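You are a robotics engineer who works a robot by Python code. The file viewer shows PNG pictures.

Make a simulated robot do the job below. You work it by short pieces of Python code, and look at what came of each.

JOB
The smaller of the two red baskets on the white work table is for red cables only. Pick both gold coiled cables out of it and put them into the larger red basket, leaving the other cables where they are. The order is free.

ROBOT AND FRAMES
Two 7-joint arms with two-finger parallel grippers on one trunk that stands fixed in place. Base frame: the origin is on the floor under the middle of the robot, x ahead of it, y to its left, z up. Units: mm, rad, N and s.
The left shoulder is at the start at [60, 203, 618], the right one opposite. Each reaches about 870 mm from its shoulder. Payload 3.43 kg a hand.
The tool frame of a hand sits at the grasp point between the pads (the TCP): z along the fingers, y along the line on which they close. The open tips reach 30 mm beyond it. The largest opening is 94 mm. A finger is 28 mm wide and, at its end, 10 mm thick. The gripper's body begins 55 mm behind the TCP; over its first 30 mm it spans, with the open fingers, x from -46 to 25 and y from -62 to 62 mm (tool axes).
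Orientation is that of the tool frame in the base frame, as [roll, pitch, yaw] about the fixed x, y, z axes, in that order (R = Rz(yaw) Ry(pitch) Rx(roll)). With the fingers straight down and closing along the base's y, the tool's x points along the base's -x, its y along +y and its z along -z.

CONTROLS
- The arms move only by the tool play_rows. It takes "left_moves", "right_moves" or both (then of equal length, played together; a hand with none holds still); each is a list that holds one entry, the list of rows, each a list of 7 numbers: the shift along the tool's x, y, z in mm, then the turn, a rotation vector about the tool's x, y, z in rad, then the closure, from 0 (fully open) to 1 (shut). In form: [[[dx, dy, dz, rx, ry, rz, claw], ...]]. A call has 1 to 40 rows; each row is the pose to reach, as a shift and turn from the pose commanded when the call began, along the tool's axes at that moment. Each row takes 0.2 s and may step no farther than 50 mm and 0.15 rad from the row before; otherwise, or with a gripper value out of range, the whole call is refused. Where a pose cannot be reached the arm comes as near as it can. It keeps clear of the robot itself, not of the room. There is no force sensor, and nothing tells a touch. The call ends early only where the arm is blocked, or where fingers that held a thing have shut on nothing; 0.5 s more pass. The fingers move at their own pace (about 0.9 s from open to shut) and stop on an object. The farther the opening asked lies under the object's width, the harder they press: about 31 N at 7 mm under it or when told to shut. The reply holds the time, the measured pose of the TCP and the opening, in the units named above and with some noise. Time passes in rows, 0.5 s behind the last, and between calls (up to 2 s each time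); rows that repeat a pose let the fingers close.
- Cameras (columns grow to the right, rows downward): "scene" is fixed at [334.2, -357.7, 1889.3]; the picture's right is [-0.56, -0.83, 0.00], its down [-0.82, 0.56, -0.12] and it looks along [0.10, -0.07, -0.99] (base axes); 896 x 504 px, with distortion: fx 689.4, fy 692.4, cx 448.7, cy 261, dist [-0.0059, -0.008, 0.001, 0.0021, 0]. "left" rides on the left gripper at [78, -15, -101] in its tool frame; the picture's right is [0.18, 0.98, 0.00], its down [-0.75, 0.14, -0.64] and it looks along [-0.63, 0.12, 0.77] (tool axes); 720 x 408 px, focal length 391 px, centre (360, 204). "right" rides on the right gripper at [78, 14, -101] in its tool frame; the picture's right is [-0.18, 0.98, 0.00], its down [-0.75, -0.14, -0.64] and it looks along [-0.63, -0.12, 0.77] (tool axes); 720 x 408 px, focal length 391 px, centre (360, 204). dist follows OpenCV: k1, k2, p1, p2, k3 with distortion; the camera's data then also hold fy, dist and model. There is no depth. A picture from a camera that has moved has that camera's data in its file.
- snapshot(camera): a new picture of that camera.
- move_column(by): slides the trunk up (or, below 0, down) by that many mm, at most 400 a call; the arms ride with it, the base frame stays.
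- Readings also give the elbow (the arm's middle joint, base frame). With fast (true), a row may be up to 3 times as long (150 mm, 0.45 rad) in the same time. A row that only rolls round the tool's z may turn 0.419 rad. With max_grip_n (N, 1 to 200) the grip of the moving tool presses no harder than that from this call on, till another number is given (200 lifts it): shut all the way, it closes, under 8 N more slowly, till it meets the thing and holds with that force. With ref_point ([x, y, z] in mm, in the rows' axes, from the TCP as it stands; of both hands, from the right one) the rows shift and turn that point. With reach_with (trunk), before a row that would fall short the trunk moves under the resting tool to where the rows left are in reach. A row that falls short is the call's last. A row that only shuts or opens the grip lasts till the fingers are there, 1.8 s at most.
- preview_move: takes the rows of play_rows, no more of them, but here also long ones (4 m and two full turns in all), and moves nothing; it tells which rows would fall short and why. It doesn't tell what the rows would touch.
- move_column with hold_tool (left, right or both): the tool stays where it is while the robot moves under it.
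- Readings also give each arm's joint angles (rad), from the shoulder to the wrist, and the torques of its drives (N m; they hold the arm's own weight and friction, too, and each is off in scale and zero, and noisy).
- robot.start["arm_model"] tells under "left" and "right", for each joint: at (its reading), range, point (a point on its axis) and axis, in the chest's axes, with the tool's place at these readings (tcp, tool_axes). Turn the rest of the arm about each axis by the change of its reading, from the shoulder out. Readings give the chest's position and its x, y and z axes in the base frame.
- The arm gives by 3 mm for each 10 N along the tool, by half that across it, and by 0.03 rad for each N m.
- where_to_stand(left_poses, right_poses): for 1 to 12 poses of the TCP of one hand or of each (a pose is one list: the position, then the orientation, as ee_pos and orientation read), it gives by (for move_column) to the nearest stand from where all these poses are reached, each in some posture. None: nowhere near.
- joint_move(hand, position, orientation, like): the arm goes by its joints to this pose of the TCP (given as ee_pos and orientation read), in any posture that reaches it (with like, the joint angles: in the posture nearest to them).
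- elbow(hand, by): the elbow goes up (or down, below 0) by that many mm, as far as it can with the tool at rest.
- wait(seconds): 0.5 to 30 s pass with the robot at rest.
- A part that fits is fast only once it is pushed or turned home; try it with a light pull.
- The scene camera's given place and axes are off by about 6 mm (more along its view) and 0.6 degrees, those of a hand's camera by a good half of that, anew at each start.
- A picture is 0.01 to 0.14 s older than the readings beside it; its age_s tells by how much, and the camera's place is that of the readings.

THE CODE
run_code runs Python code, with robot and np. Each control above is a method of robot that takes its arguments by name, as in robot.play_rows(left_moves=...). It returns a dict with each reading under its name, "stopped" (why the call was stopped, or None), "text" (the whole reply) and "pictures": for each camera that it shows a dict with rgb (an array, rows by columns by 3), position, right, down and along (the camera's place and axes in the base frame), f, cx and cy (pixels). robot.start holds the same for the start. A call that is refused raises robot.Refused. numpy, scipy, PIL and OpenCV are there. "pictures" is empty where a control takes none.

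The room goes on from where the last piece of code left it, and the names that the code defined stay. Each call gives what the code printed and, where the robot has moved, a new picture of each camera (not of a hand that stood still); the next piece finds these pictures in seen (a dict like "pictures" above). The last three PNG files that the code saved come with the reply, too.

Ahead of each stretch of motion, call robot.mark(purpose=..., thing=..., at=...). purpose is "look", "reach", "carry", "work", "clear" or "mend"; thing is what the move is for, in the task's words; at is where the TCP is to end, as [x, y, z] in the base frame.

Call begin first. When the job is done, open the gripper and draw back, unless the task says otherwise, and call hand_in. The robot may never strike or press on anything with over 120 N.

Request:
begin()

```text
The code runs in /workdir/runs/start0.
t: 0.0
left_ee_pos: [425.4, 203.0, 890.5]
left_orientation: [3.141, -0.001, 3.141]
left_grip_width: 94.0
left_joint angles: [-0.384, 0.199, 0.054, 1.1, -0.356, 1.974, 0.318]
left_joint torques: [-3.33, -8.21, 2.3, -5.37, 0.0, 0.0, 0.04]
left_elbow: [155.0, 279.6, 941.7]
right_ee_pos: [321.8, -202.0, 857.3]
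right_orientation: [-3.142, 0.0, 3.14]
right_grip_width: 94.2
right_joint angles: [-0.354, -0.134, 0.154, 1.581, -0.297, 1.855, 0.443]
right_joint torques: [-1.9, -3.41, 2.28, -6.02, 0.0, 0.0, 0.02]
right_elbow: [46.4, -320.7, 940.9]
trunk travel left (down, up): [-173.0, 77.0]
chest position: [1.1, 0.2, 617.2]
chest axes: [[1.0, 0.0003, -0.0016], [-0.0003, 1.0, 0.0001], [0.0016, -0.0001, 1.0]]
at 0 s; pictures: scene, right, left
```

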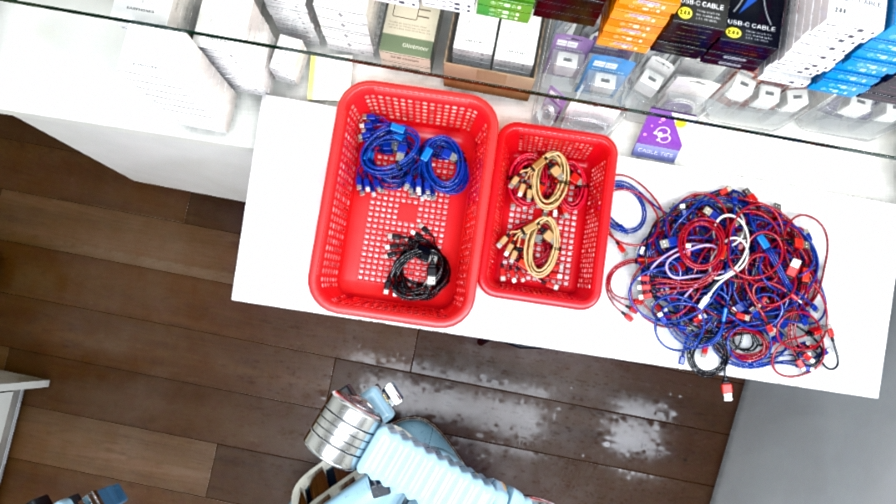

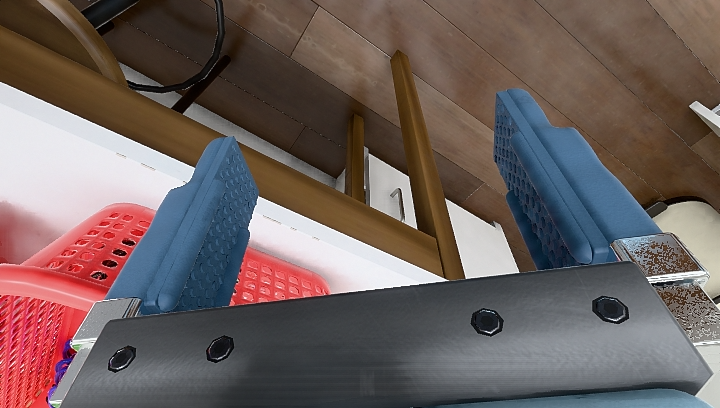

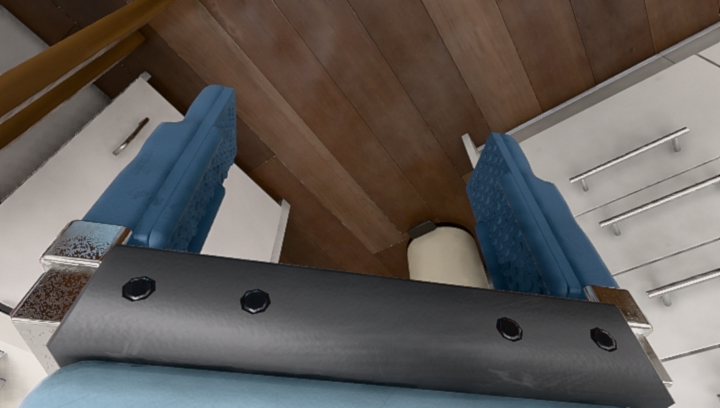

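```python
from PIL import Image
import cv2, json
S=robot.start
print(S.keys())
for k,p in S['pictures'].items():
    print(k,{a:(b if a!='rgb' else b.shape) for a,b in p.items()})
print(json.dumps(S['arm_model'],default=lambda o:np.asarray(o).tolist()))
def crop(p,box,s,name):
    im=Image.fromarray(p['rgb'] if isinstance(p,dict) else p).crop(box)
    im=im.resize((int(im.width*s),int(im.height*s)),Image.LANCZOS); im.save(name)
crop(S['pictures']['scene'],(470,110,630,320),6,'a.png')
crop(S['pictures']['scene'],(290,60,630,340),4,'b.png')
crop(S['pictures']['scene'],(0,0,896,504),2,'c.png')
```

```text
dict_keys(['stopped', 'text', 't', 'left_ee_pos', 'left_orientation', 'left_grip_width', 'left_joint angles', 'left_joint torques', 'left_elbow', 'right_ee_pos', 'right_orientation', 'right_grip_width', 'right_joint angles', 'right_joint torques', 'right_elbow', 'trunk travel left (down, up)', 'chest position', 'chest axes', 'pictures', 'arm_model'])
scene {'position': array([ 334.2, -357.7, 1889.3]), 'right': array([-0.565 , -0.8251,  0.    ]), 'down': array([-0.8188,  0.5607, -0.1231]), 'along': array([ 0.1016, -0.0696, -0.9924]), 'f': 689.4, 'cx': 448.7, 'cy': 261.0, 'fy': 692.4, 'dist': array([-0.0059, -0.008 ,  0.001 ,  0.0021,  0.    ]), 'model': 'radial', 'age_s': 0.063, 'rgb': (504, 896, 3)}
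right {'position': array([ 243.1, -187.3,  960.4]), 'right': array([1.836e-01, 9.830e-01, 1.000e-04]), 'down': array([ 0.7538, -0.1408,  0.6417]), 'along': array([ 0.6309, -0.1178, -0.7669]), 'f': 391.4, 'cx': 360.0, 'cy': 204.0, 'age_s': 0.046, 'rgb': (408, 720, 3)}
left {'position': array([347.8, 188.9, 991.2]), 'right': array([-1.846e-01,  9.829e-01,  9.000e-04]), 'down': array([0.7546, 0.1412, 0.6409]), 'along': array([ 0.6298,  0.1188, -0.7676]), 'f': 391.4, 'cx': 360.0, 'cy': 204.0, 'age_s': 0.048, 'rgb': (408, 720, 3)}
{"left": {"at": [-0.38327, 0.19827, 0.0548, 1.09938, -0.3564, 1.97362, 0.31817], "range": [[-2.25147, 2.25147], [-1.46608, 2.05949], [-2.56563, 2.56563], [0.03491, 2.56563], [-2.86234, 2.86234], [-2.00713, 2.00713], [-3.00197, 3.00197]], "point": [[59.3, 147.4, -150.9], [59.0, 202.9, 1.1], [77.7, 230.4, 98.6], [153.6, 277.8, 324.5], [233.3, 264.9, 395.9], [421.4, 203.0, 480.8], [421.5, 202.9, 410.8]], "axis": [[-0.0015, 0.343, 0.9393], [0.3745, 0.8712, -0.3175], [-0.1812, -0.2671, -0.9465], [0.4237, 0.8473, -0.3202], [-0.873, 0.2877, -0.3939], [0.3128, 0.9498, 0.0005], [-0.0022, 0.0002, 1.0]], "slides": [false, false, false, false, false, false, false], "tcp": [421.8, 202.9, 275.8], "tool_axes": [[-1.0, 0.0, -0.0022], [0.0, 1.0, -0.0002], [0.0022, -0.0002, -1.0]]}, "right": {"at": [-0.35413, -0.13369, 0.15307, 1.5804, -0.29706, 1.85459, 0.44349], "range": [[-2.25147, 2.25147], [-1.46608, 2.05949], [-2.56563, 2.56563], [0.03491, 2.56563], [-2.86234, 2.86234], [-2.00713, 2.00713], [-3.00197, 3.00197]], "point": [[59.3, -147.3, -150.9], [59.0, -202.7, 1.2], [46.0, -242.2, 95.4], [47.2, -319.3, 325.8], [130.8, -291.4, 387.9], [317.5, -202.7, 448.6], [317.6, -202.7, 378.6]], "axis": [[0.0015, 0.3428, -0.9394], [-0.3473, 0.8811, 0.321], [-0.1264, -0.3831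, 0.915], [-0.4848, 0.8286, 0.28], [0.8666, 0.4119, 0.2816], [-0.429, 0.9033, -0.001], [0.002, -0.0001, -1.0]], "slides": [false, false, false, false, false, false, false], "tcp": [317.9, -202.7, 243.5], "tool_axes": [[-1.0, 0.0001, -0.002], [0.0001, 1.0, -0.0001], [0.002, -0.0001, -1.0]]}}
at 0 s; pictures: a.png, b.png, c.png
```

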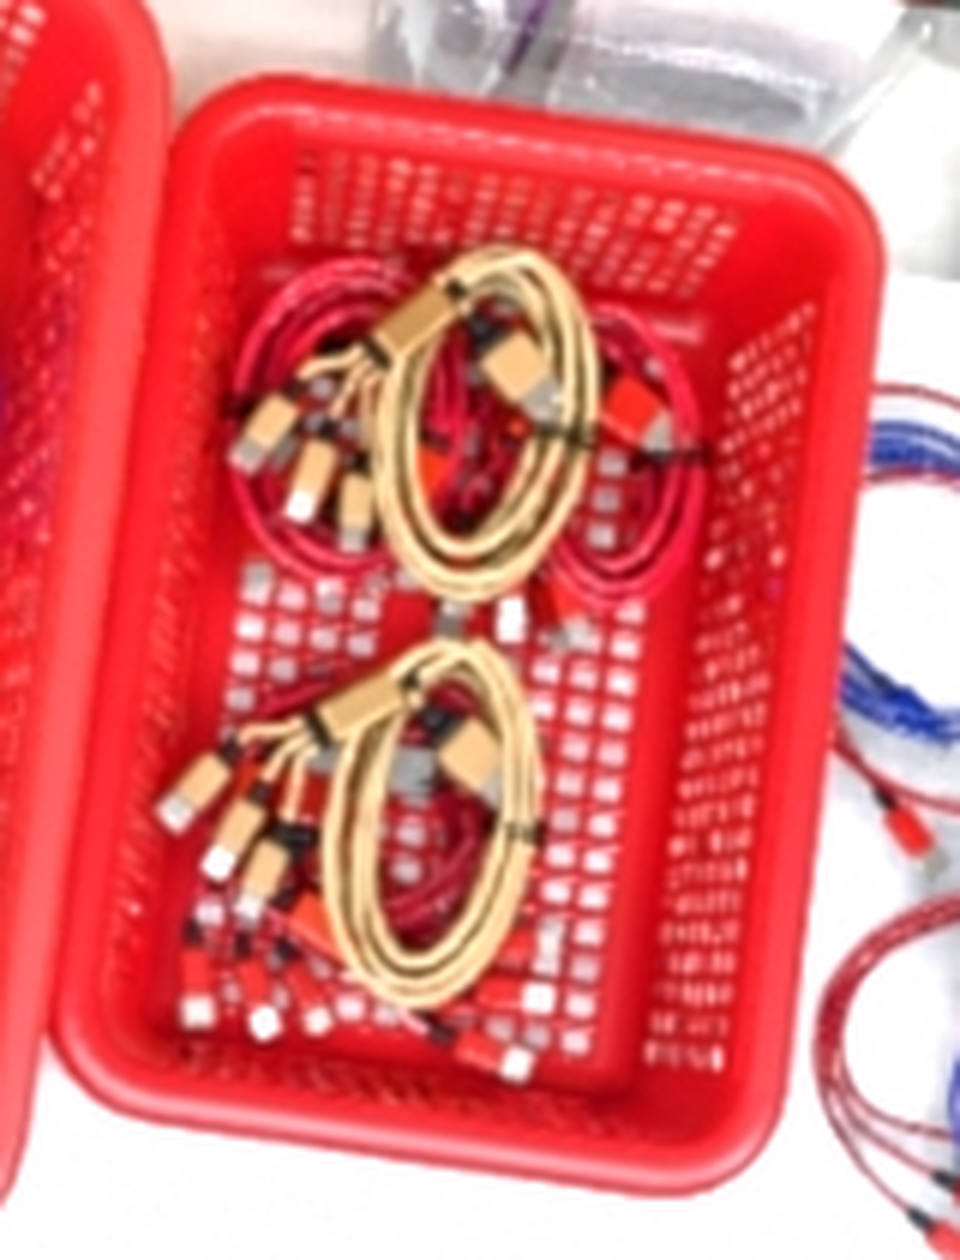

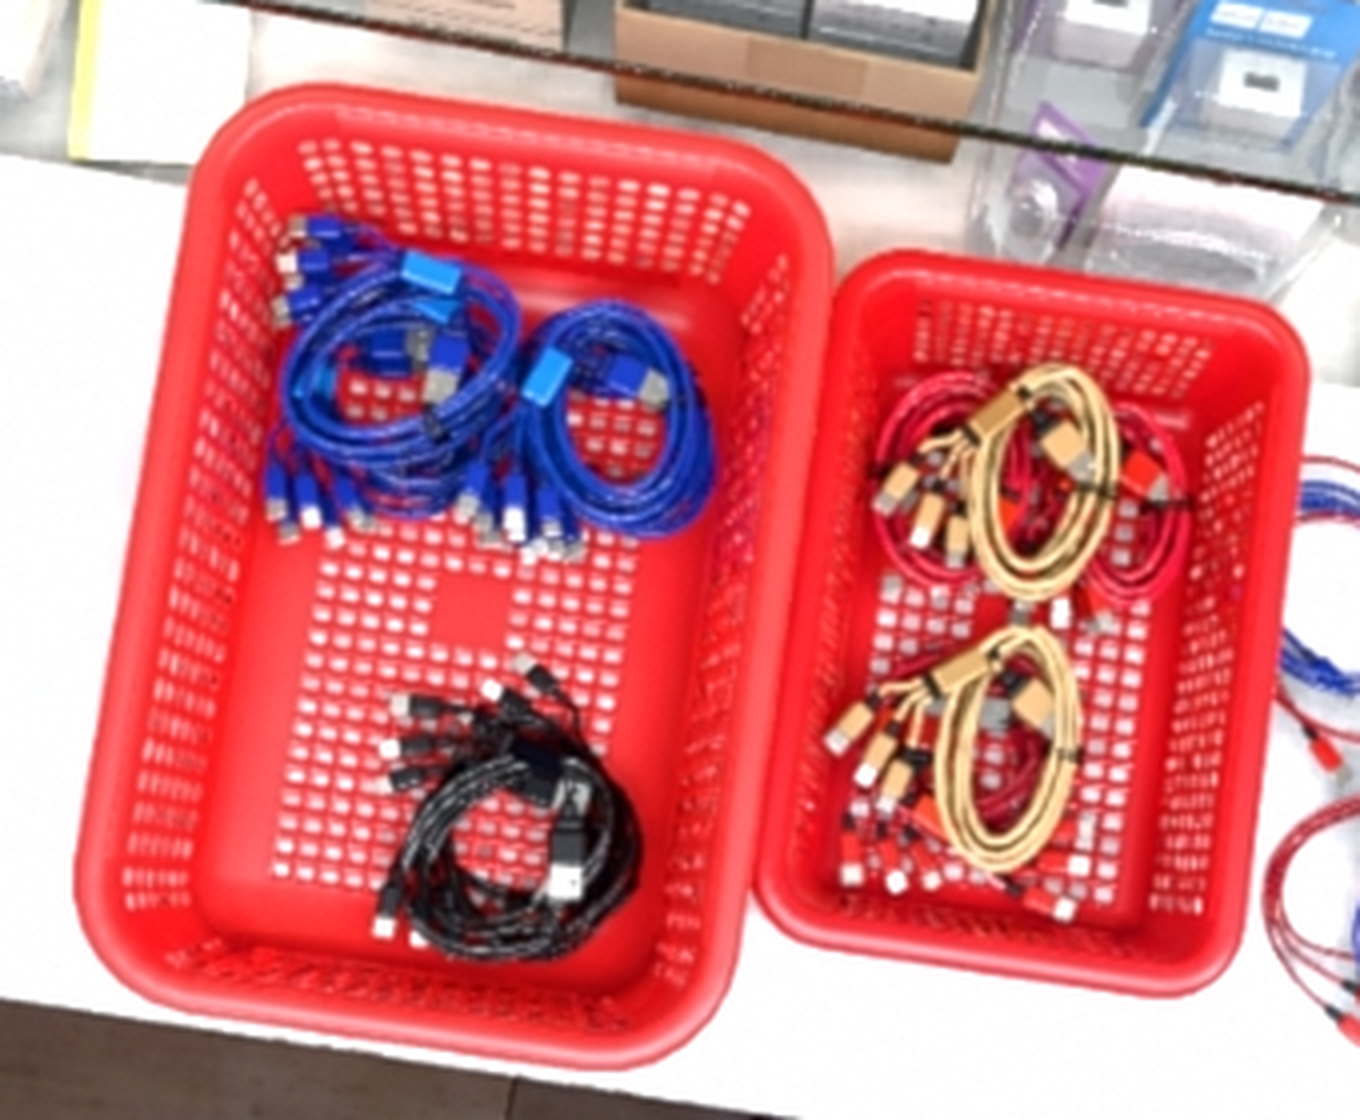

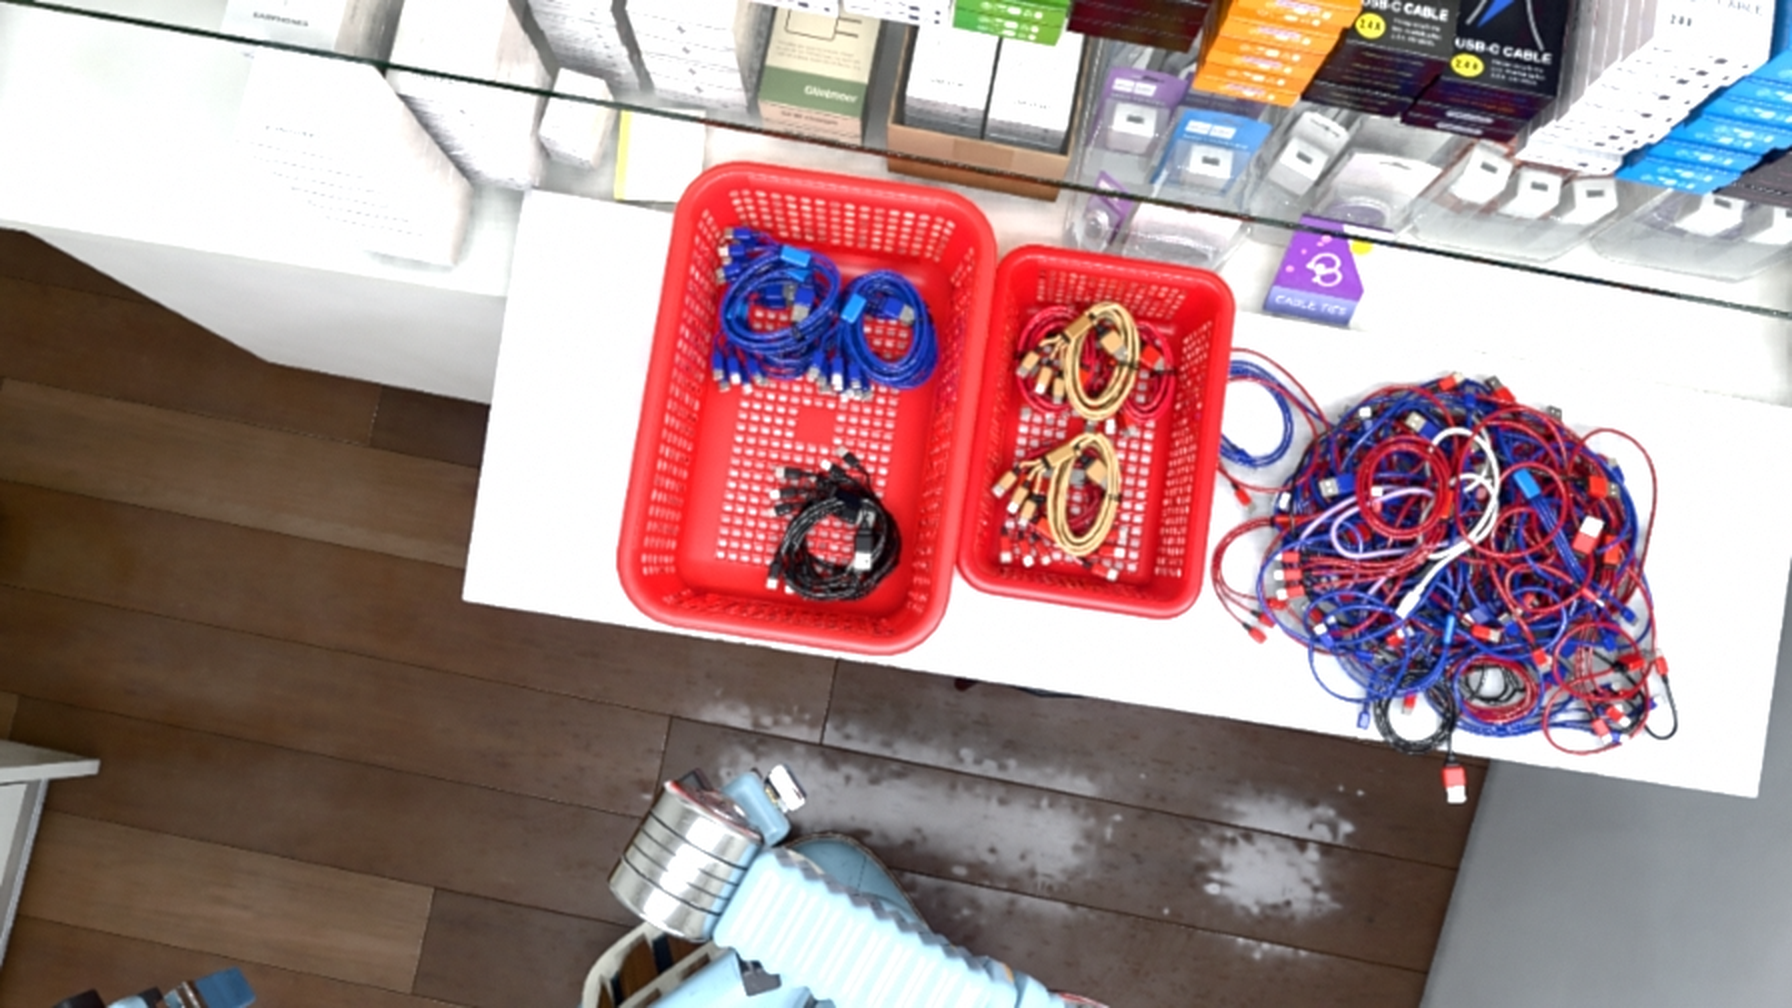

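```python
from scipy.spatial.transform import Rotation as Rot
def Kd(p):
    K=np.array([[p['f'],0,p['cx']],[0,p.get('fy',p['f']),p['cy']],[0,0,1.]])
    return K,np.array(p.get('dist',np.zeros(5)),float)
def ray(p,u,v):
    K,d=Kd(p)
    x,y=cv2.undistortPoints(np.array([[[u,v]]],float),K,d)[0,0]
    r=x*p['right']+y*p['down']+p['along']
    return r/np.linalg.norm(r)
def onz(p,u,v,z):
    r=ray(p,u,v);return p['position']+r*(z-p['position'][2])/r[2]
def proj(p,X):
    X=np.atleast_2d(X).astype(float)-p['position']
    c=X@np.array([p['right'],p['down'],p['along']]).T
    K,d=Kd(p)
    return cv2.projectPoints(c,np.zeros(3),np.zeros(3),K,d)[0][:,0]
def tri(*obs):
    A=np.zeros((3,3));b=np.zeros(3)
    for p,u,v in obs:
        r=ray(p,u,v);M=np.eye(3)-np.outer(r,r);A+=M;b+=M@p['position']
    X=np.linalg.solve(A,b)
    e=[np.linalg.norm(np.cross(X-p['position'],ray(p,u,v))) for p,u,v in obs]
    return X,np.array(e)
np.set_printoptions(precision=3,suppress=True)
sc0=S['pictures']['scene'];r0=S['pictures']['right'];l0=S['pictures']['left']
crop(r0,(0,0,720,408),2.5,'a.png')
crop(l0,(0,0,720,408),2,'b.png')
ims=[robot.snapshot(camera='scene')['pictures']['scene'] for i in range(6)]
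av=np.mean([i['rgb'].astype(float) for i in ims]+[sc0['rgb'].astype(float)],0).astype(np.uint8)
crop(av,(490,140,600,295),8,'c.png')
```

```text
at 0 s; pictures: a.png, b.png, c.png
```

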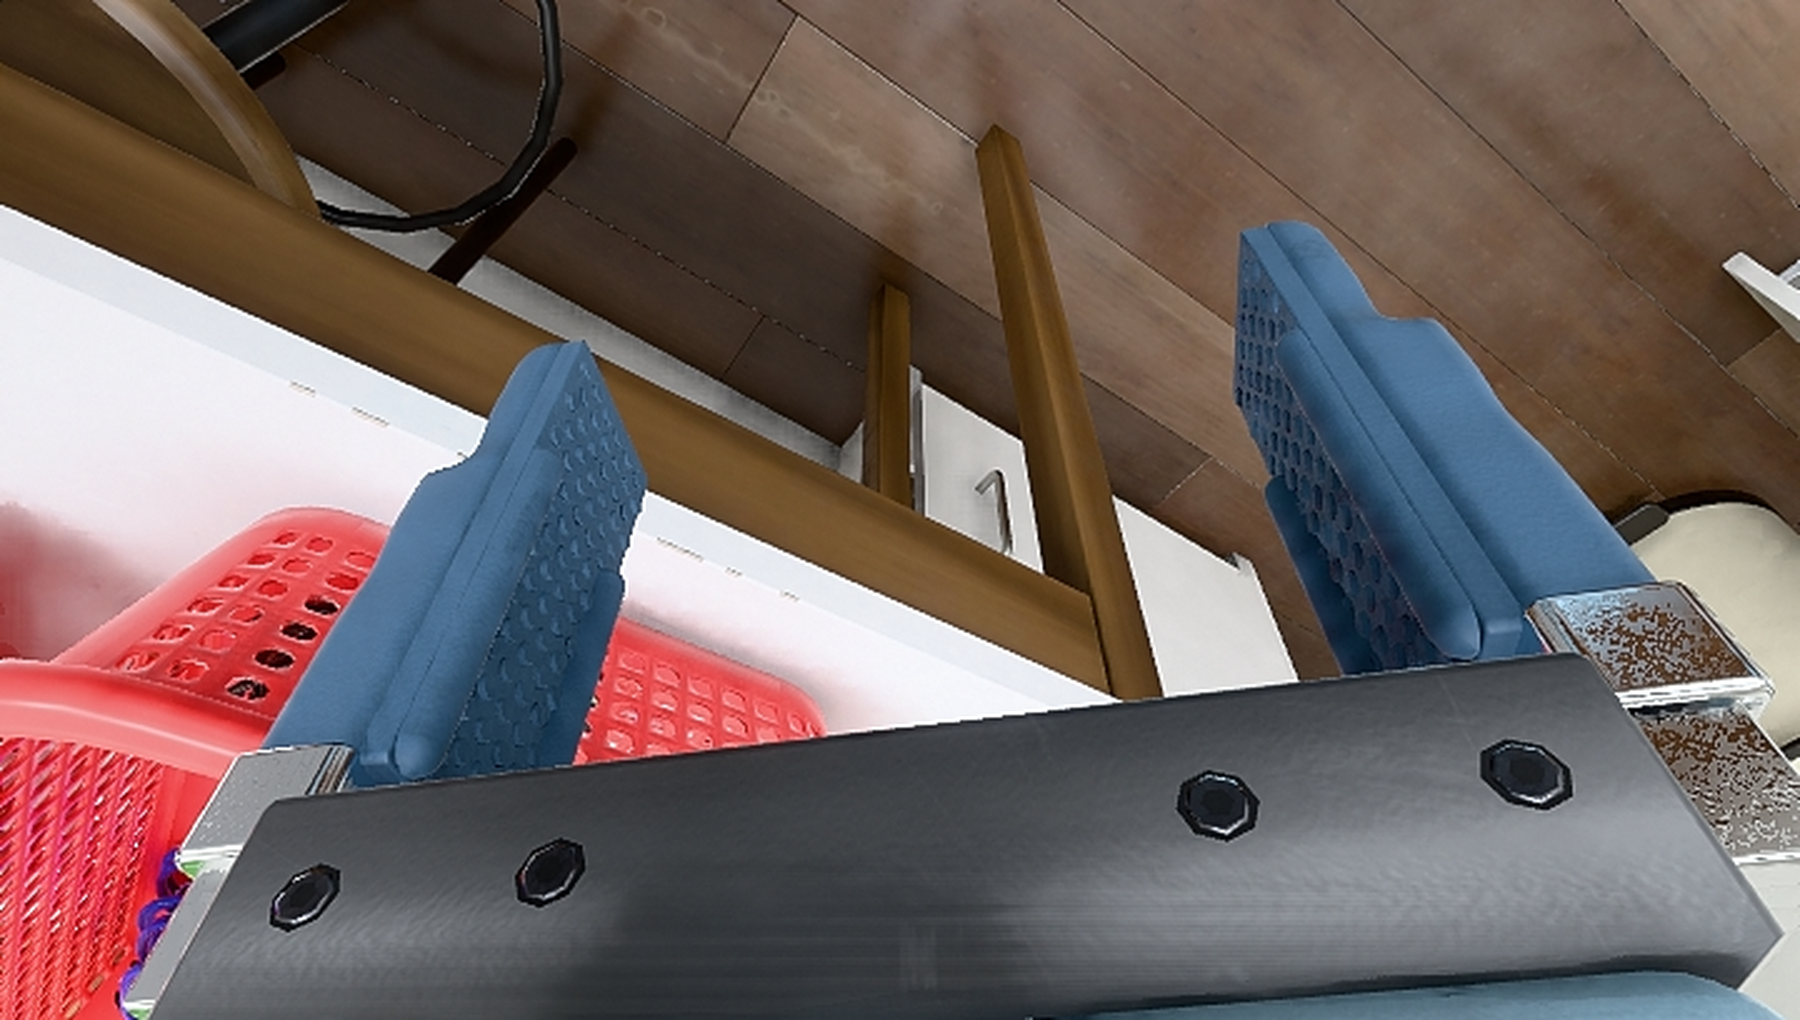

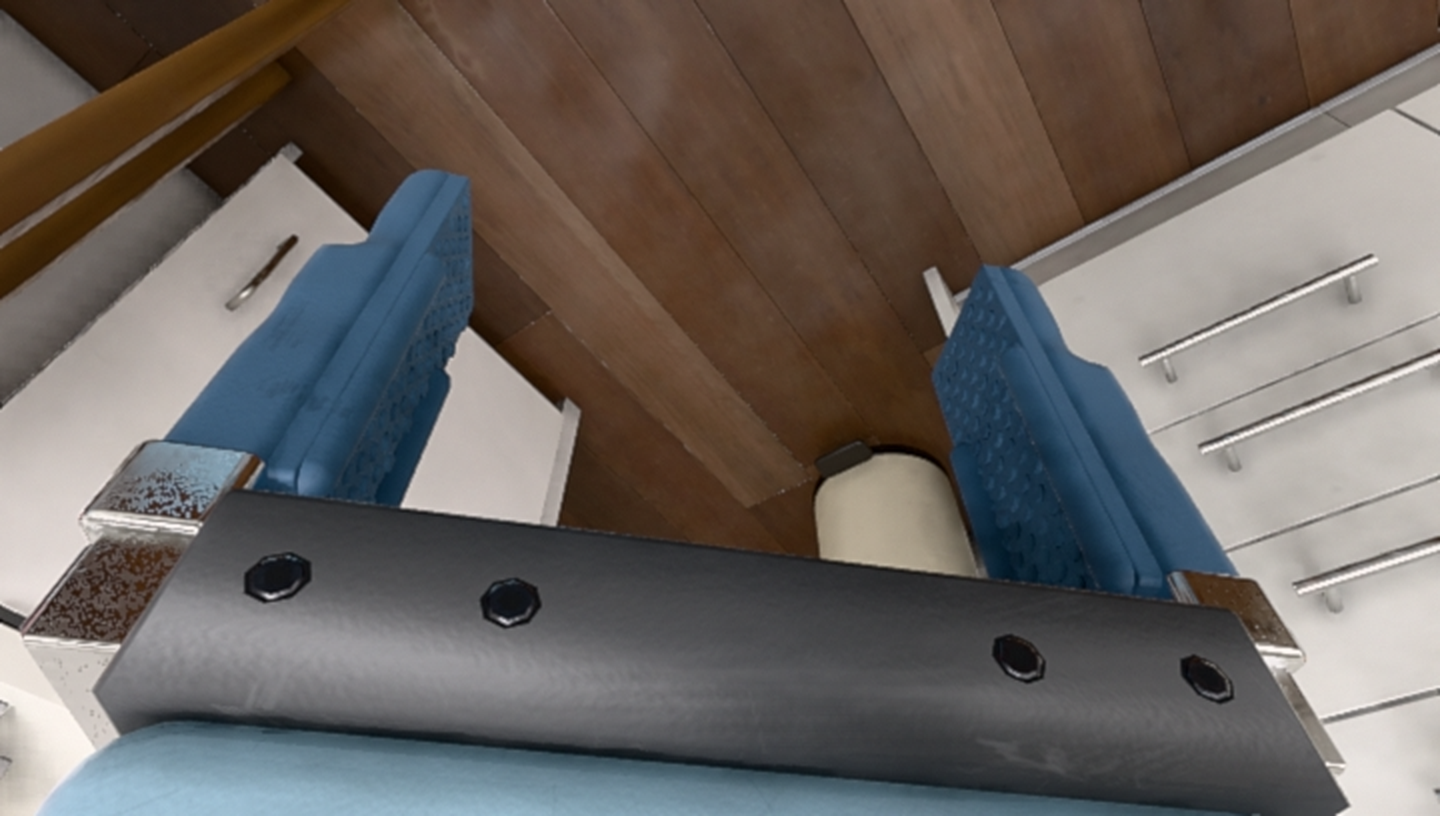

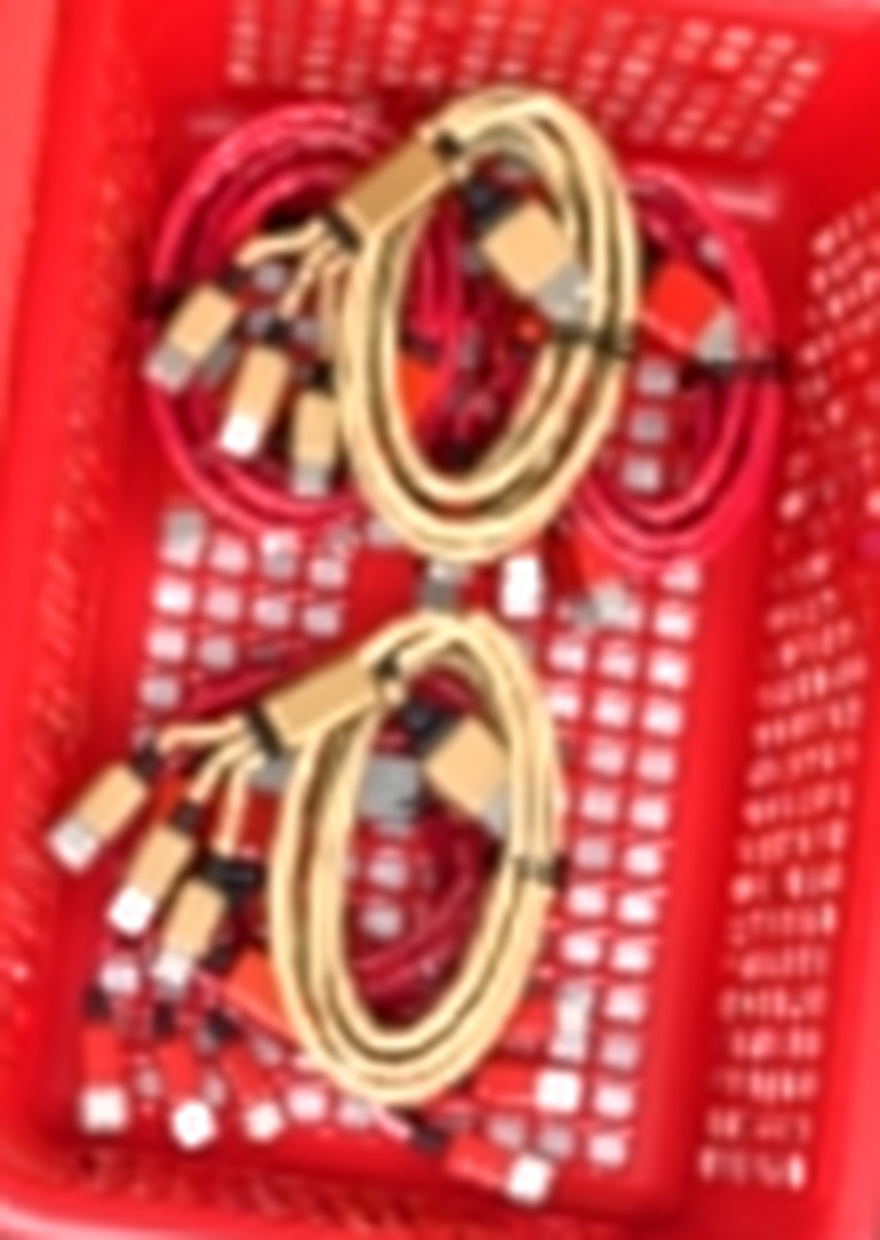

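```python
a=ray(sc0,232,300);b=ray(sc0,878.5,397.5);n=np.cross(a,b);n/=np.linalg.norm(n)
for u,v in [(0,258),(300,385),(680,550),(790,598),(1050,703)]:
    r=ray(r0,u/2.5,v/2.5);t=(sc0['position']-r0['position'])@n/(r@n);print(r0['position']+t*r)
for z in (700,750,800):
    print(z,[onz(sc0,*uv,z) for uv in [(232,300),(878.5,397.5),(263,95),(542,247),(551,181)]])
```

```text
[ 306.688 -421.259  739.121]
[ 353.418 -370.954  738.486]
[ 428.386 -290.201  739.202]
[ 454.249 -262.339  739.552]
[ 525.678 -185.509  736.389]
700 [array([612.127, -93.487, 700.   ]), array([-147.425, -911.447,  700.   ]), array([ 891.598, -334.72 ,  700.   ]), array([ 384.364, -589.009,  700.   ]), array([ 470.9  , -669.861,  700.   ])]
750 [array([ 600.442, -104.595,  750.   ]), array([-127.176, -888.166,  750.   ]), array([ 868.164, -335.686,  750.   ]), array([ 382.255, -579.284,  750.   ]), array([ 465.153, -656.737,  750.   ])]
800 [array([ 588.758, -115.703,  800.   ]), array([-106.928, -864.886,  800.   ]), array([ 844.73 , -336.652,  800.   ]), array([ 380.146, -569.56 ,  800.   ]), array([ 459.406, -643.613,  800.   ])]
at 0 s; pictures: none, as the robot has not moved
```

```python
A=onz(sc0,232,300,740);B=onz(sc0,878.5,397.5,740)
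eu=(B-A)/np.linalg.norm(B-A); ev=np.array([-eu[1],eu[0],0]); ez=np.array([0,0,1.])
O=A*[1,1,0]
print(eu,ev,np.linalg.norm(B-A),np.arctan2(ev[1],ev[0]))
def T(X): X=np.array(X)-O; return np.array([X@eu,X@ev,X[2]])
def W(u,v,z): return O+u*eu+v*ev+z*ez
print('far corner',T(onz(sc0,263,95,740)))
for z in (750,850,950,1050,1150,1300):
    print('glass',z,T(onz(sc0,110,18,z)),T(onz(sc0,530,93,z)),T(onz(sc0,895,155,z)))
for z in (300,400,500,600,700):
    print('cab',z,T(onz(sc0,250,148,z)))
for nm,uv,z in [('c1',(542,247),775),('c2',(551,181),775),('sm rim',(479,290),830),('sm rim',(600,311),830),('sm rim',(619,138),830),('sm rim',(500,120),830),('lg',(306,312),860),('lg',(470,332),860),('lg',(500,98),860),('lg',(340,77),860),('free',(368,255),745)]:
    print(nm,T(onz(sc0,*uv,z)),onz(sc0,*uv,z))
print('tcp',T(S['right_ee_pos']),'sh',T([60,-203,618]),'left tcp',T(S['left_ee_pos']))
crop(av,(380,0,760,200),4,'a.png')
```

```text
[-0.68  -0.733  0.   ] [ 0.733 -0.68   0.   ] 1078.6908706886063 -0.7483891819506282
far corner [-12.946 356.533 740.   ]
glass 750 [-301.93   452.113  750.   ] [444.298 423.789 750.   ] [1071.938  407.908  750.   ]
glass 850 [-242.965  410.405  850.   ] [437.764 384.567 850.   ] [1010.314  370.08   850.   ]
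glass 950 [-184.     368.696  950.   ] [431.23  345.344 950.   ] [948.69  332.252 950.   ]
glass 1050 [-125.035  326.988 1050.   ] [ 424.696  306.122 1050.   ] [ 887.067  294.423 1050.   ]
glass 1150 [ -66.071  285.279 1150.   ] [ 418.162  266.899 1150.   ] [ 825.443  256.595 1150.   ]
glass 1300 [  22.377  222.717 1300.   ] [ 408.362  208.066 1300.   ] [ 733.007  199.852 1300.   ]
cab 300 [-166.372  369.006  300.   ]
cab 400 [-132.632  344.337  400.   ]
cab 500 [-98.892 319.667 500.   ]
cab 600 [-65.152 294.997 600.   ]
cab 700 [-31.412 270.327 700.   ]
c1 [496.686 158.84  775.   ] [ 381.2   -574.422  775.   ]
c2 [497.026 269.801 775.   ] [ 462.279 -650.175  775.   ]
sm rim [403.249  69.517 830.   ] [ 379.326 -445.171  830.   ]
sm rim [591.198  65.108 830.   ] [ 248.203 -579.898  830.   ]
sm rim [588.14  339.996 830.   ] [ 451.718 -764.708  830.   ]
sm rim [397.88  341.348 830.   ] [ 582.173 -626.208  830.   ]
lg [151.558  -3.62  860.   ] [ 496.997 -210.97   860.   ]
lg [397.908   3.301 860.   ] [ 334.438 -396.201  860.   ]
lg [392.203 365.852 860.   ] [ 603.992 -638.721  860.   ]
lg [140.82  362.968 860.   ] [ 772.935 -452.549  860.   ]
free [213.702 107.439 745.   ] [ 536.093 -332.078  745.   ]
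tcp [ 264.2   -138.106  857.3  ] sh [ 443.077 -329.268  618.   ] left tcp [-103.074 -337.775  890.5  ]
at 0 s; pictures: a.png
```

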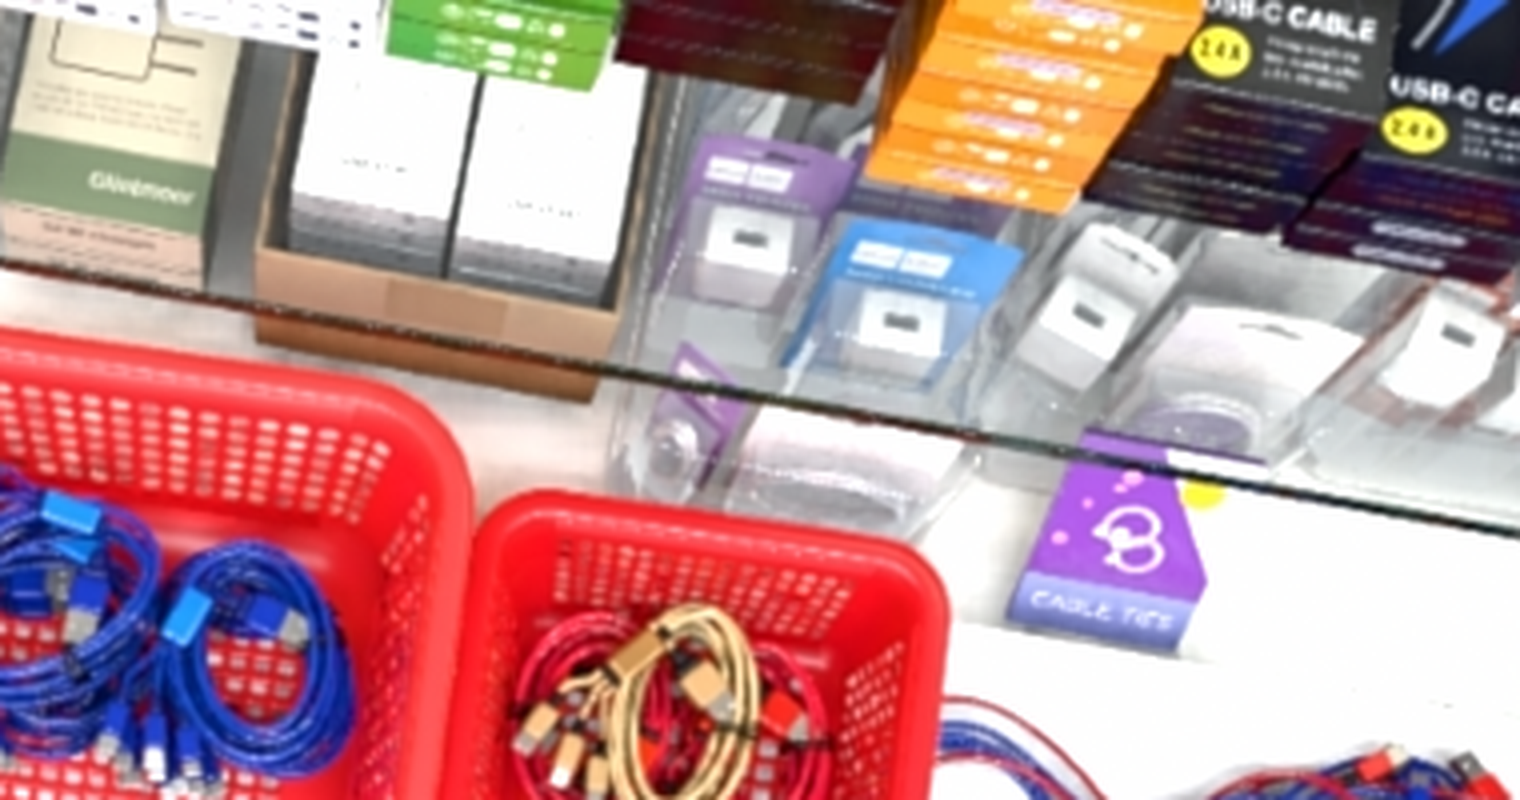

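```python
from scipy.spatial.transform import Slerp
from scipy.interpolate import CubicSpline, PchipInterpolator
def ori(yaw=0,lean=0,side=0):
    R0=np.array([-ev,-eu,-ez]).T
    # yaw about vertical, then lean: fingers point outward (+v)
    return Rot.from_rotvec(ev*np.radians(side))*Rot.from_rotvec(eu*np.radians(lean))*Rot.from_rotvec(ez*np.radians(yaw))*Rot.from_matrix(R0)
cmd={'p':np.array(S['right_ee_pos'],float),'R':Rot.from_euler('xyz',S['right_orientation']),'g':0.0}
def gr(w): return float(np.clip(1-w/94,0,1))
def torows(poses):
    Ri=cmd['R'].inv()
    return [[*map(float,Ri.apply(p-cmd['p'])),*map(float,(Ri*R).as_rotvec()),float(g)] for p,R,g in poses]
def path(pts,R1=None,g1=None,step=35,n=None,gspan=(0,1),rspan=(0,1)):
    P=np.array([cmd['p']]+[np.array(p,float) for p in pts])
    d=np.r_[0,np.cumsum(np.linalg.norm(np.diff(P,axis=0),axis=1))]
    PT=np.array([T(p) for p in P])
    f=PchipInterpolator(d,PT,axis=0)
    R1=cmd['R'] if R1 is None else R1; g1=cmd['g'] if g1 is None else g1
    ang=(cmd['R'].inv()*R1).magnitude()/(rspan[1]-rspan[0])
    if n is None: n=int(max(2,np.ceil(1.5*d[-1]/step),np.ceil(1.5*ang/0.13)))
    sl=Slerp([0,1],Rot.concatenate([cmd['R'],R1]))
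    out=[]
    for i in range(1,n+1):
        t=i/n;s=t*t*(3-2*t)
        sg=np.clip((s-gspan[0])/(gspan[1]-gspan[0]),0,1); sr=np.clip((s-rspan[0])/(rspan[1]-rspan[0]),0,1)
        out.append((W(*f(s*d[-1])),sl(sr),cmd['g']+(g1-cmd['g'])*sg))
    return out
def play(poses,**k):
    r=robot.play_rows(right_moves=[torows(poses)],**k)
    if r['stopped'] is None:
        cmd['p'],cmd['R'],cmd['g']=poses[-1]
    print('stopped',r['stopped'],'t',r['t'])
    print('T',T(r['right_ee_pos']),'cmd',T(cmd['p']),'rot err',(cmd['R'].inv()*Rot.from_euler('xyz',r['right_orientation'])).as_rotvec(),'w',r['right_grip_width'])
    print('q',r['right_joint angles'],'tau',r['right_joint torques'],'elbow',T(r['right_elbow']),'chest',r['chest position'])
    return r
def prev(poses):
    print(robot.preview_move(right_moves=[torows(poses)])['text'])
def P6(p,R): return [*map(float,p),*map(float,R.as_euler('xyz'))]
print(ori(0,15).as_matrix()[:,2]@ev)
for lean in (0,10,20):
    print('lean',lean)
    prev([(W(505,130,900),ori(0,lean),0),(W(515,150,795),ori(-10,lean),0),(W(515,150,920),ori(-10,lean),0),(W(250,130,920),ori(0,lean),0),(W(250,130,780),ori(0,lean),0),(W(510,240,900),ori(-20,lean),0),(W(515,255,795),ori(-20,lean),0)])
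    print(robot.where_to_stand(right_poses=[P6(W(505,130,900),ori(0,lean)),P6(W(515,255,795),ori(-20,lean)),P6(W(510,245,860),ori(-20,lean)),P6(W(250,130,920),ori(0,lean))])['text'])
```

```text
0.2588190451025208
lean 0
right hand would fall short: row 1, 3, 4, 5, 6, 7 (row 1: joint 6 at its end (1 is at the shoulder); short by 65.0 mm and 0.122 rad; no clear posture reaches the last pose from here; it does with the tool turned by [-0.471, -0.244, 0.0] rad about the base axes; with reach_with the robot looks for a place from which the rows are in reach)
by: None
lean 10
right hand would fall short: row 3, 4, 6, 7 (row 3: joint 6 at its end (1 is at the shoulder); short by 22.0 mm and 0.0 rad; the last pose is in reach with the trunk moved by 50.0 mm; with reach_with the robot looks for a place from which the rows are in reach)
by: None
lean 20
right hand would fall short: row 6, 7 (row 6: the arm is stretched; short by 52.0 mm and 0.07 rad; another posture of the arm reaches the last pose; with reach_with the robot looks for a place from which the rows are in reach)
by: None
at 0 s; pictures: scene
```

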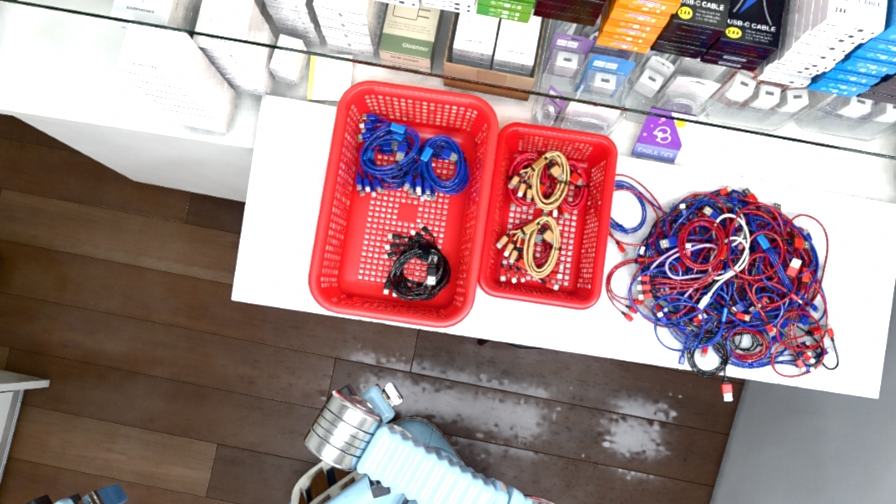

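```python
from scipy.optimize import least_squares
M=S['arm_model']['right']
q0=np.array(M['at']);PTS=np.array(M['point']);AX=np.array(M['axis']);AX/=np.linalg.norm(AX,axis=1)[:,None];RG=np.array(M['range'])
CH=np.array(S['chest position']);CA=np.array(S['chest axes']).T
def fk(q,dz=0,full=False):
    R=np.eye(3);t=np.zeros(3);js=[]
    for i in range(7):
        js.append(R@PTS[i]+t)
        Ri=Rot.from_rotvec(AX[i]*(q[i]-q0[i])).as_matrix();ti=PTS[i]-Ri@PTS[i]
        t=R@ti+t;R=R@Ri
    p=CA@(R@np.array(M['tcp'])+t)+CH+[0,0,dz];Rt=CA@R@np.array(M['tool_axes']).T
    if full: return p,Rt,[CA@j+CH+[0,0,dz] for j in js]
    return p,Rt
def ik(p,R,dz,qi=None,mar=0.03):
    qi=q0 if qi is None else qi
    def f(q):
        a,b=fk(q,dz);return np.r_[a-p,300*(Rot.from_matrix(b)*R.inv()).as_rotvec(),0.3*(q-qi)]
    s=least_squares(f,np.clip(qi,RG[:,0]+mar+1e-3,RG[:,1]-mar-1e-3),bounds=(RG[:,0]+mar,RG[:,1]-mar),max_nfev=60)
    return s.x,np.linalg.norm(s.fun[:6])
print(fk(q0)[0])
for dz in (0,75):
  for u,v,z in [(400,0,920),(500,100,900),(505,130,900),(515,150,795),(515,150,920),(515,250,795),(515,270,795),(515,240,850),(510,200,900),(250,130,920),(250,130,780),(250,190,780)]:
    for lean in range(0,50,4):
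        q,e=ik(W(u,v,z),ori(0,lean),dz)
        if e<1: break
    print(dz,(u,v,z),'min lean',lean,q)
```

```text
[ 319.45  -202.429  860.171]
0 (400, 0, 920) min lean 4 [ 0.828 -0.121  0.679  1.122 -0.337  1.977  0.436]
0 (500, 100, 900) min lean 4 [-0.239  0.205 -1.082  0.739 -0.057  1.977 -0.097]
0 (505, 130, 900) min lean 8 [ 0.383  0.211 -0.21   0.609 -0.286  1.97  -0.01 ]
0 (515, 150, 795) min lean 0 [ 0.329  0.201 -0.428  0.978 -0.175  1.738 -0.042]
0 (515, 150, 920) min lean 16 [ 0.433  0.239 -0.171  0.492 -0.29   1.912 -0.046]
0 (515, 250, 795) min lean 12 [ 0.64   0.505 -0.044  0.439 -0.257  1.751 -0.057]
0 (515, 270, 795) min lean 16 [ 0.657  0.569 -0.001  0.327 -0.284  1.73  -0.065]
0 (515, 240, 850) min lean 20 [ 0.586  0.407 -0.079  0.461 -0.254  1.693 -0.054]
0 (510, 200, 900) min lean 20 [ 0.537  0.403 -0.043  0.282 -0.325  1.882 -0.061]
0 (250, 130, 920) min lean 20 [-0.163  0.458 -0.098  0.489 -0.583  1.891  0.507]
0 (250, 130, 780) min lean 0 [ 0.023  0.398 -0.09   0.965 -0.317  1.733  0.585]
0 (250, 190, 780) min lean 4 [ 0.11   0.604 -0.053  0.586 -0.365  1.818  0.474]
75 (400, 0, 920) min lean 0 [-0.078 -0.167 -0.158  1.439 -0.387  1.82   0.565]
75 (500, 100, 900) min lean 0 [ 0.219  0.04  -0.363  1.123 -0.283  1.776  0.081]
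75 (505, 130, 900) min lean 0 [ 0.353  0.154 -0.303  0.953 -0.238  1.819  0.016]
75 (515, 150, 795) min lean 0 [ 0.274  0.16  -0.508  1.277 -0.173  1.48  -0.024]
75 (515, 150, 920) min lean 0 [ 0.506  0.294 -0.184  0.644 -0.237  1.975 -0.046]
75 (515, 250, 795) min lean 0 [ 0.691  0.62  -0.025  0.452 -0.257  1.828 -0.057]
75 (515, 270, 795) min lean 4 [ 0.704  0.734  0.035  0.225 -0.309  1.869 -0.081]
75 (515, 240, 850) min lean 8 [ 0.629  0.465 -0.09   0.576 -0.227  1.724 -0.05 ]
75 (510, 200, 900) min lean 4 [ 0.496  0.493 -0.425  0.372 -0.027  1.977 -0.117]
75 (250, 130, 920) min lean 4 [-0.018  0.471 -0.063  0.647 -0.392  1.927  0.546]
75 (250, 130, 780) min lean 0 [ 0.045  0.357 -0.122  1.255 -0.304  1.479  0.61 ]
75 (250, 190, 780) min lean 0 [ 0.151  0.552 -0.082  0.9   -0.298  1.61   0.506]
at 0 s; pictures: none, as the robot has not moved
```

```python
im=cv2.resize(av[270:350,390:520],None,fx=8,fy=8,interpolation=cv2.INTER_CUBIC)
for z,c in [(820,(0,255,0)),(840,(0,0,255)),(860,(255,255,0)),(880,(0,255,255))]:
    for u,v in [(0,665),(80,668),(180,690),(265,720)]:
        x=proj(sc0,onz(r0,u/2.5,v/2.5,z))[0]
        cv2.circle(im,(int((x[0]-390)*8),int((x[1]-270)*8)),5,c,-1)
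Image.fromarray(im).save('a.png')
```

```text
at 0 s; pictures: a.png
```

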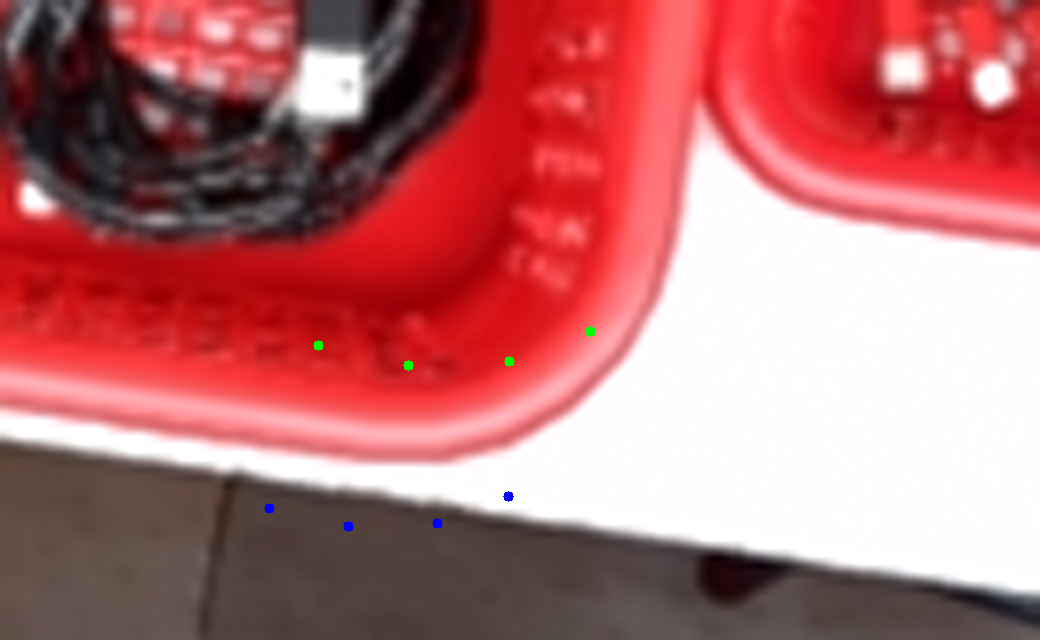

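```python
H1=W(505,130,890)
robot.mark(purpose='reach',thing='near gold coiled cable',at=[float(x) for x in W(515,145,795)])
r=robot.move_column(by=70);print(r['text'])
cmd['p']=np.array(r['right_ee_pos'],float);cmd['R']=Rot.from_euler('xyz',r['right_orientation'])
ps=path([W(400,15,922),H1],R1=ori(0,3),step=48)
print(len(ps));pv=robot.preview_move(right_moves=[torows(ps)]);print(pv['text'])
if 'short' not in pv['text']:
    r=play(ps)
```

```text
t: 1.5
left_ee_pos: [425.7, 202.7, 959.0]
left_orientation: [3.141, -0.001, 3.141]
left_grip_width: 94.0
left_joint angles: [-0.387, 0.199, 0.047, 1.101, -0.354, 1.972, 0.316]
left_joint torques: [-3.46, -7.76, 2.34, -5.74, -0.06, 0.1, 0.0]
left_elbow: [157.0, 277.9, 1011.3]
right_ee_pos: [320.8, -202.9, 927.9]
right_orientation: [-3.142, 0.0, 3.14]
right_grip_width: 94.2
right_joint angles: [-0.365, -0.133, 0.145, 1.581, -0.297, 1.855, 0.445]
right_joint torques: [-2.23, -3.03, 2.43, -6.2, 0.01, 0.09, 0.04]
right_elbow: [47.3, -316.7, 1014.1]
trunk travel left (down, up): [-243.0, 7.0]
chest position: [0.8, -0.9, 687.2]
chest axes: [[1.0, 0.0, -0.0016], [0.0, 1.0, 0.0001], [0.0016, -0.0001, 1.0]]
12
every row is in reach
stopped None t 5.0
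T [505.501 129.77  888.9  ] cmd [505. 130. 890.] rot err [ 0.    -0.001 -0.002] w 94.2
q [0.175, 0.105, -0.485, 1.049, -0.234, 1.723, 0.021] tau [-2.96, -9.74, 1.88, -6.25, -0.08, -0.05, 0.05] elbow [ 503.547 -184.824  994.6  ] chest [1.0, -1.4, 687.3]
at 5 s; pictures: scene, right, left
```

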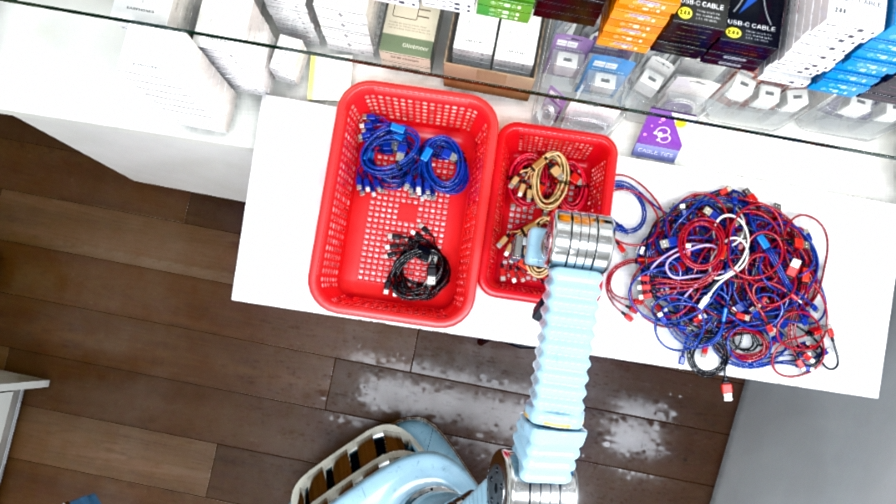

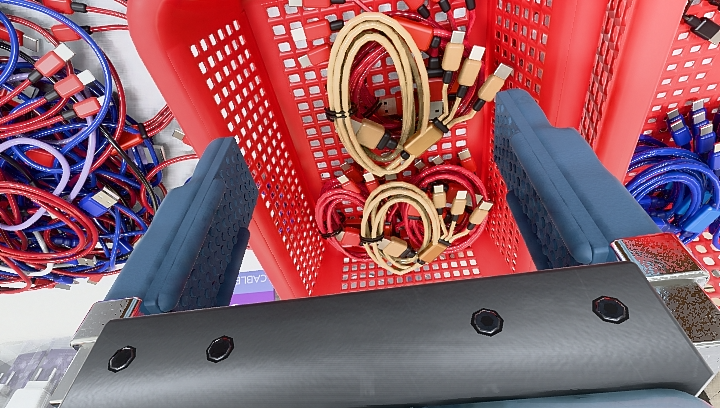

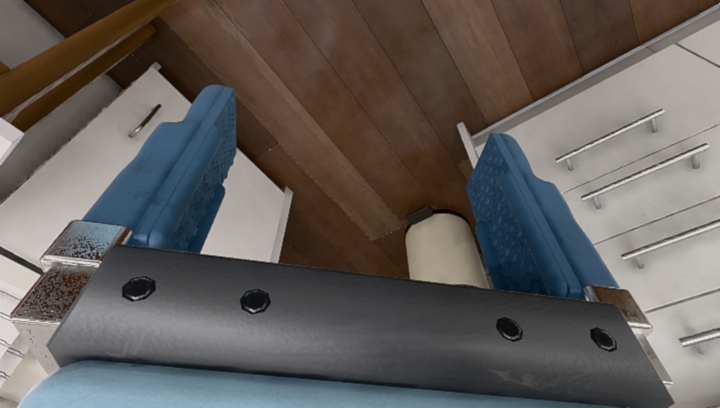

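```python
def avsnap(cam,n=5):
    ims=[robot.snapshot(camera=cam)['pictures'][cam] for i in range(n)]
    p=dict(ims[0]);p['rgb']=np.mean([i['rgb'].astype(float) for i in ims],0).astype(np.uint8)
    for k in ('position','right','down','along'): p[k]=np.mean([i[k] for i in ims],0)
    return p
r1=avsnap('right');sc1=avsnap('scene');sc0=dict(sc0);sc0['rgb']=av
print(T(r1['position']))
crop(r1,(290,0,530,190),6,'a.png')
crop(r1,(300,145,510,300),7,'b.png')
crop(r1,(0,0,720,408),2,'c.png')
```

```text
[490.882  46.462 984.6  ]
at 5 s; pictures: a.png, b.png, c.png
```

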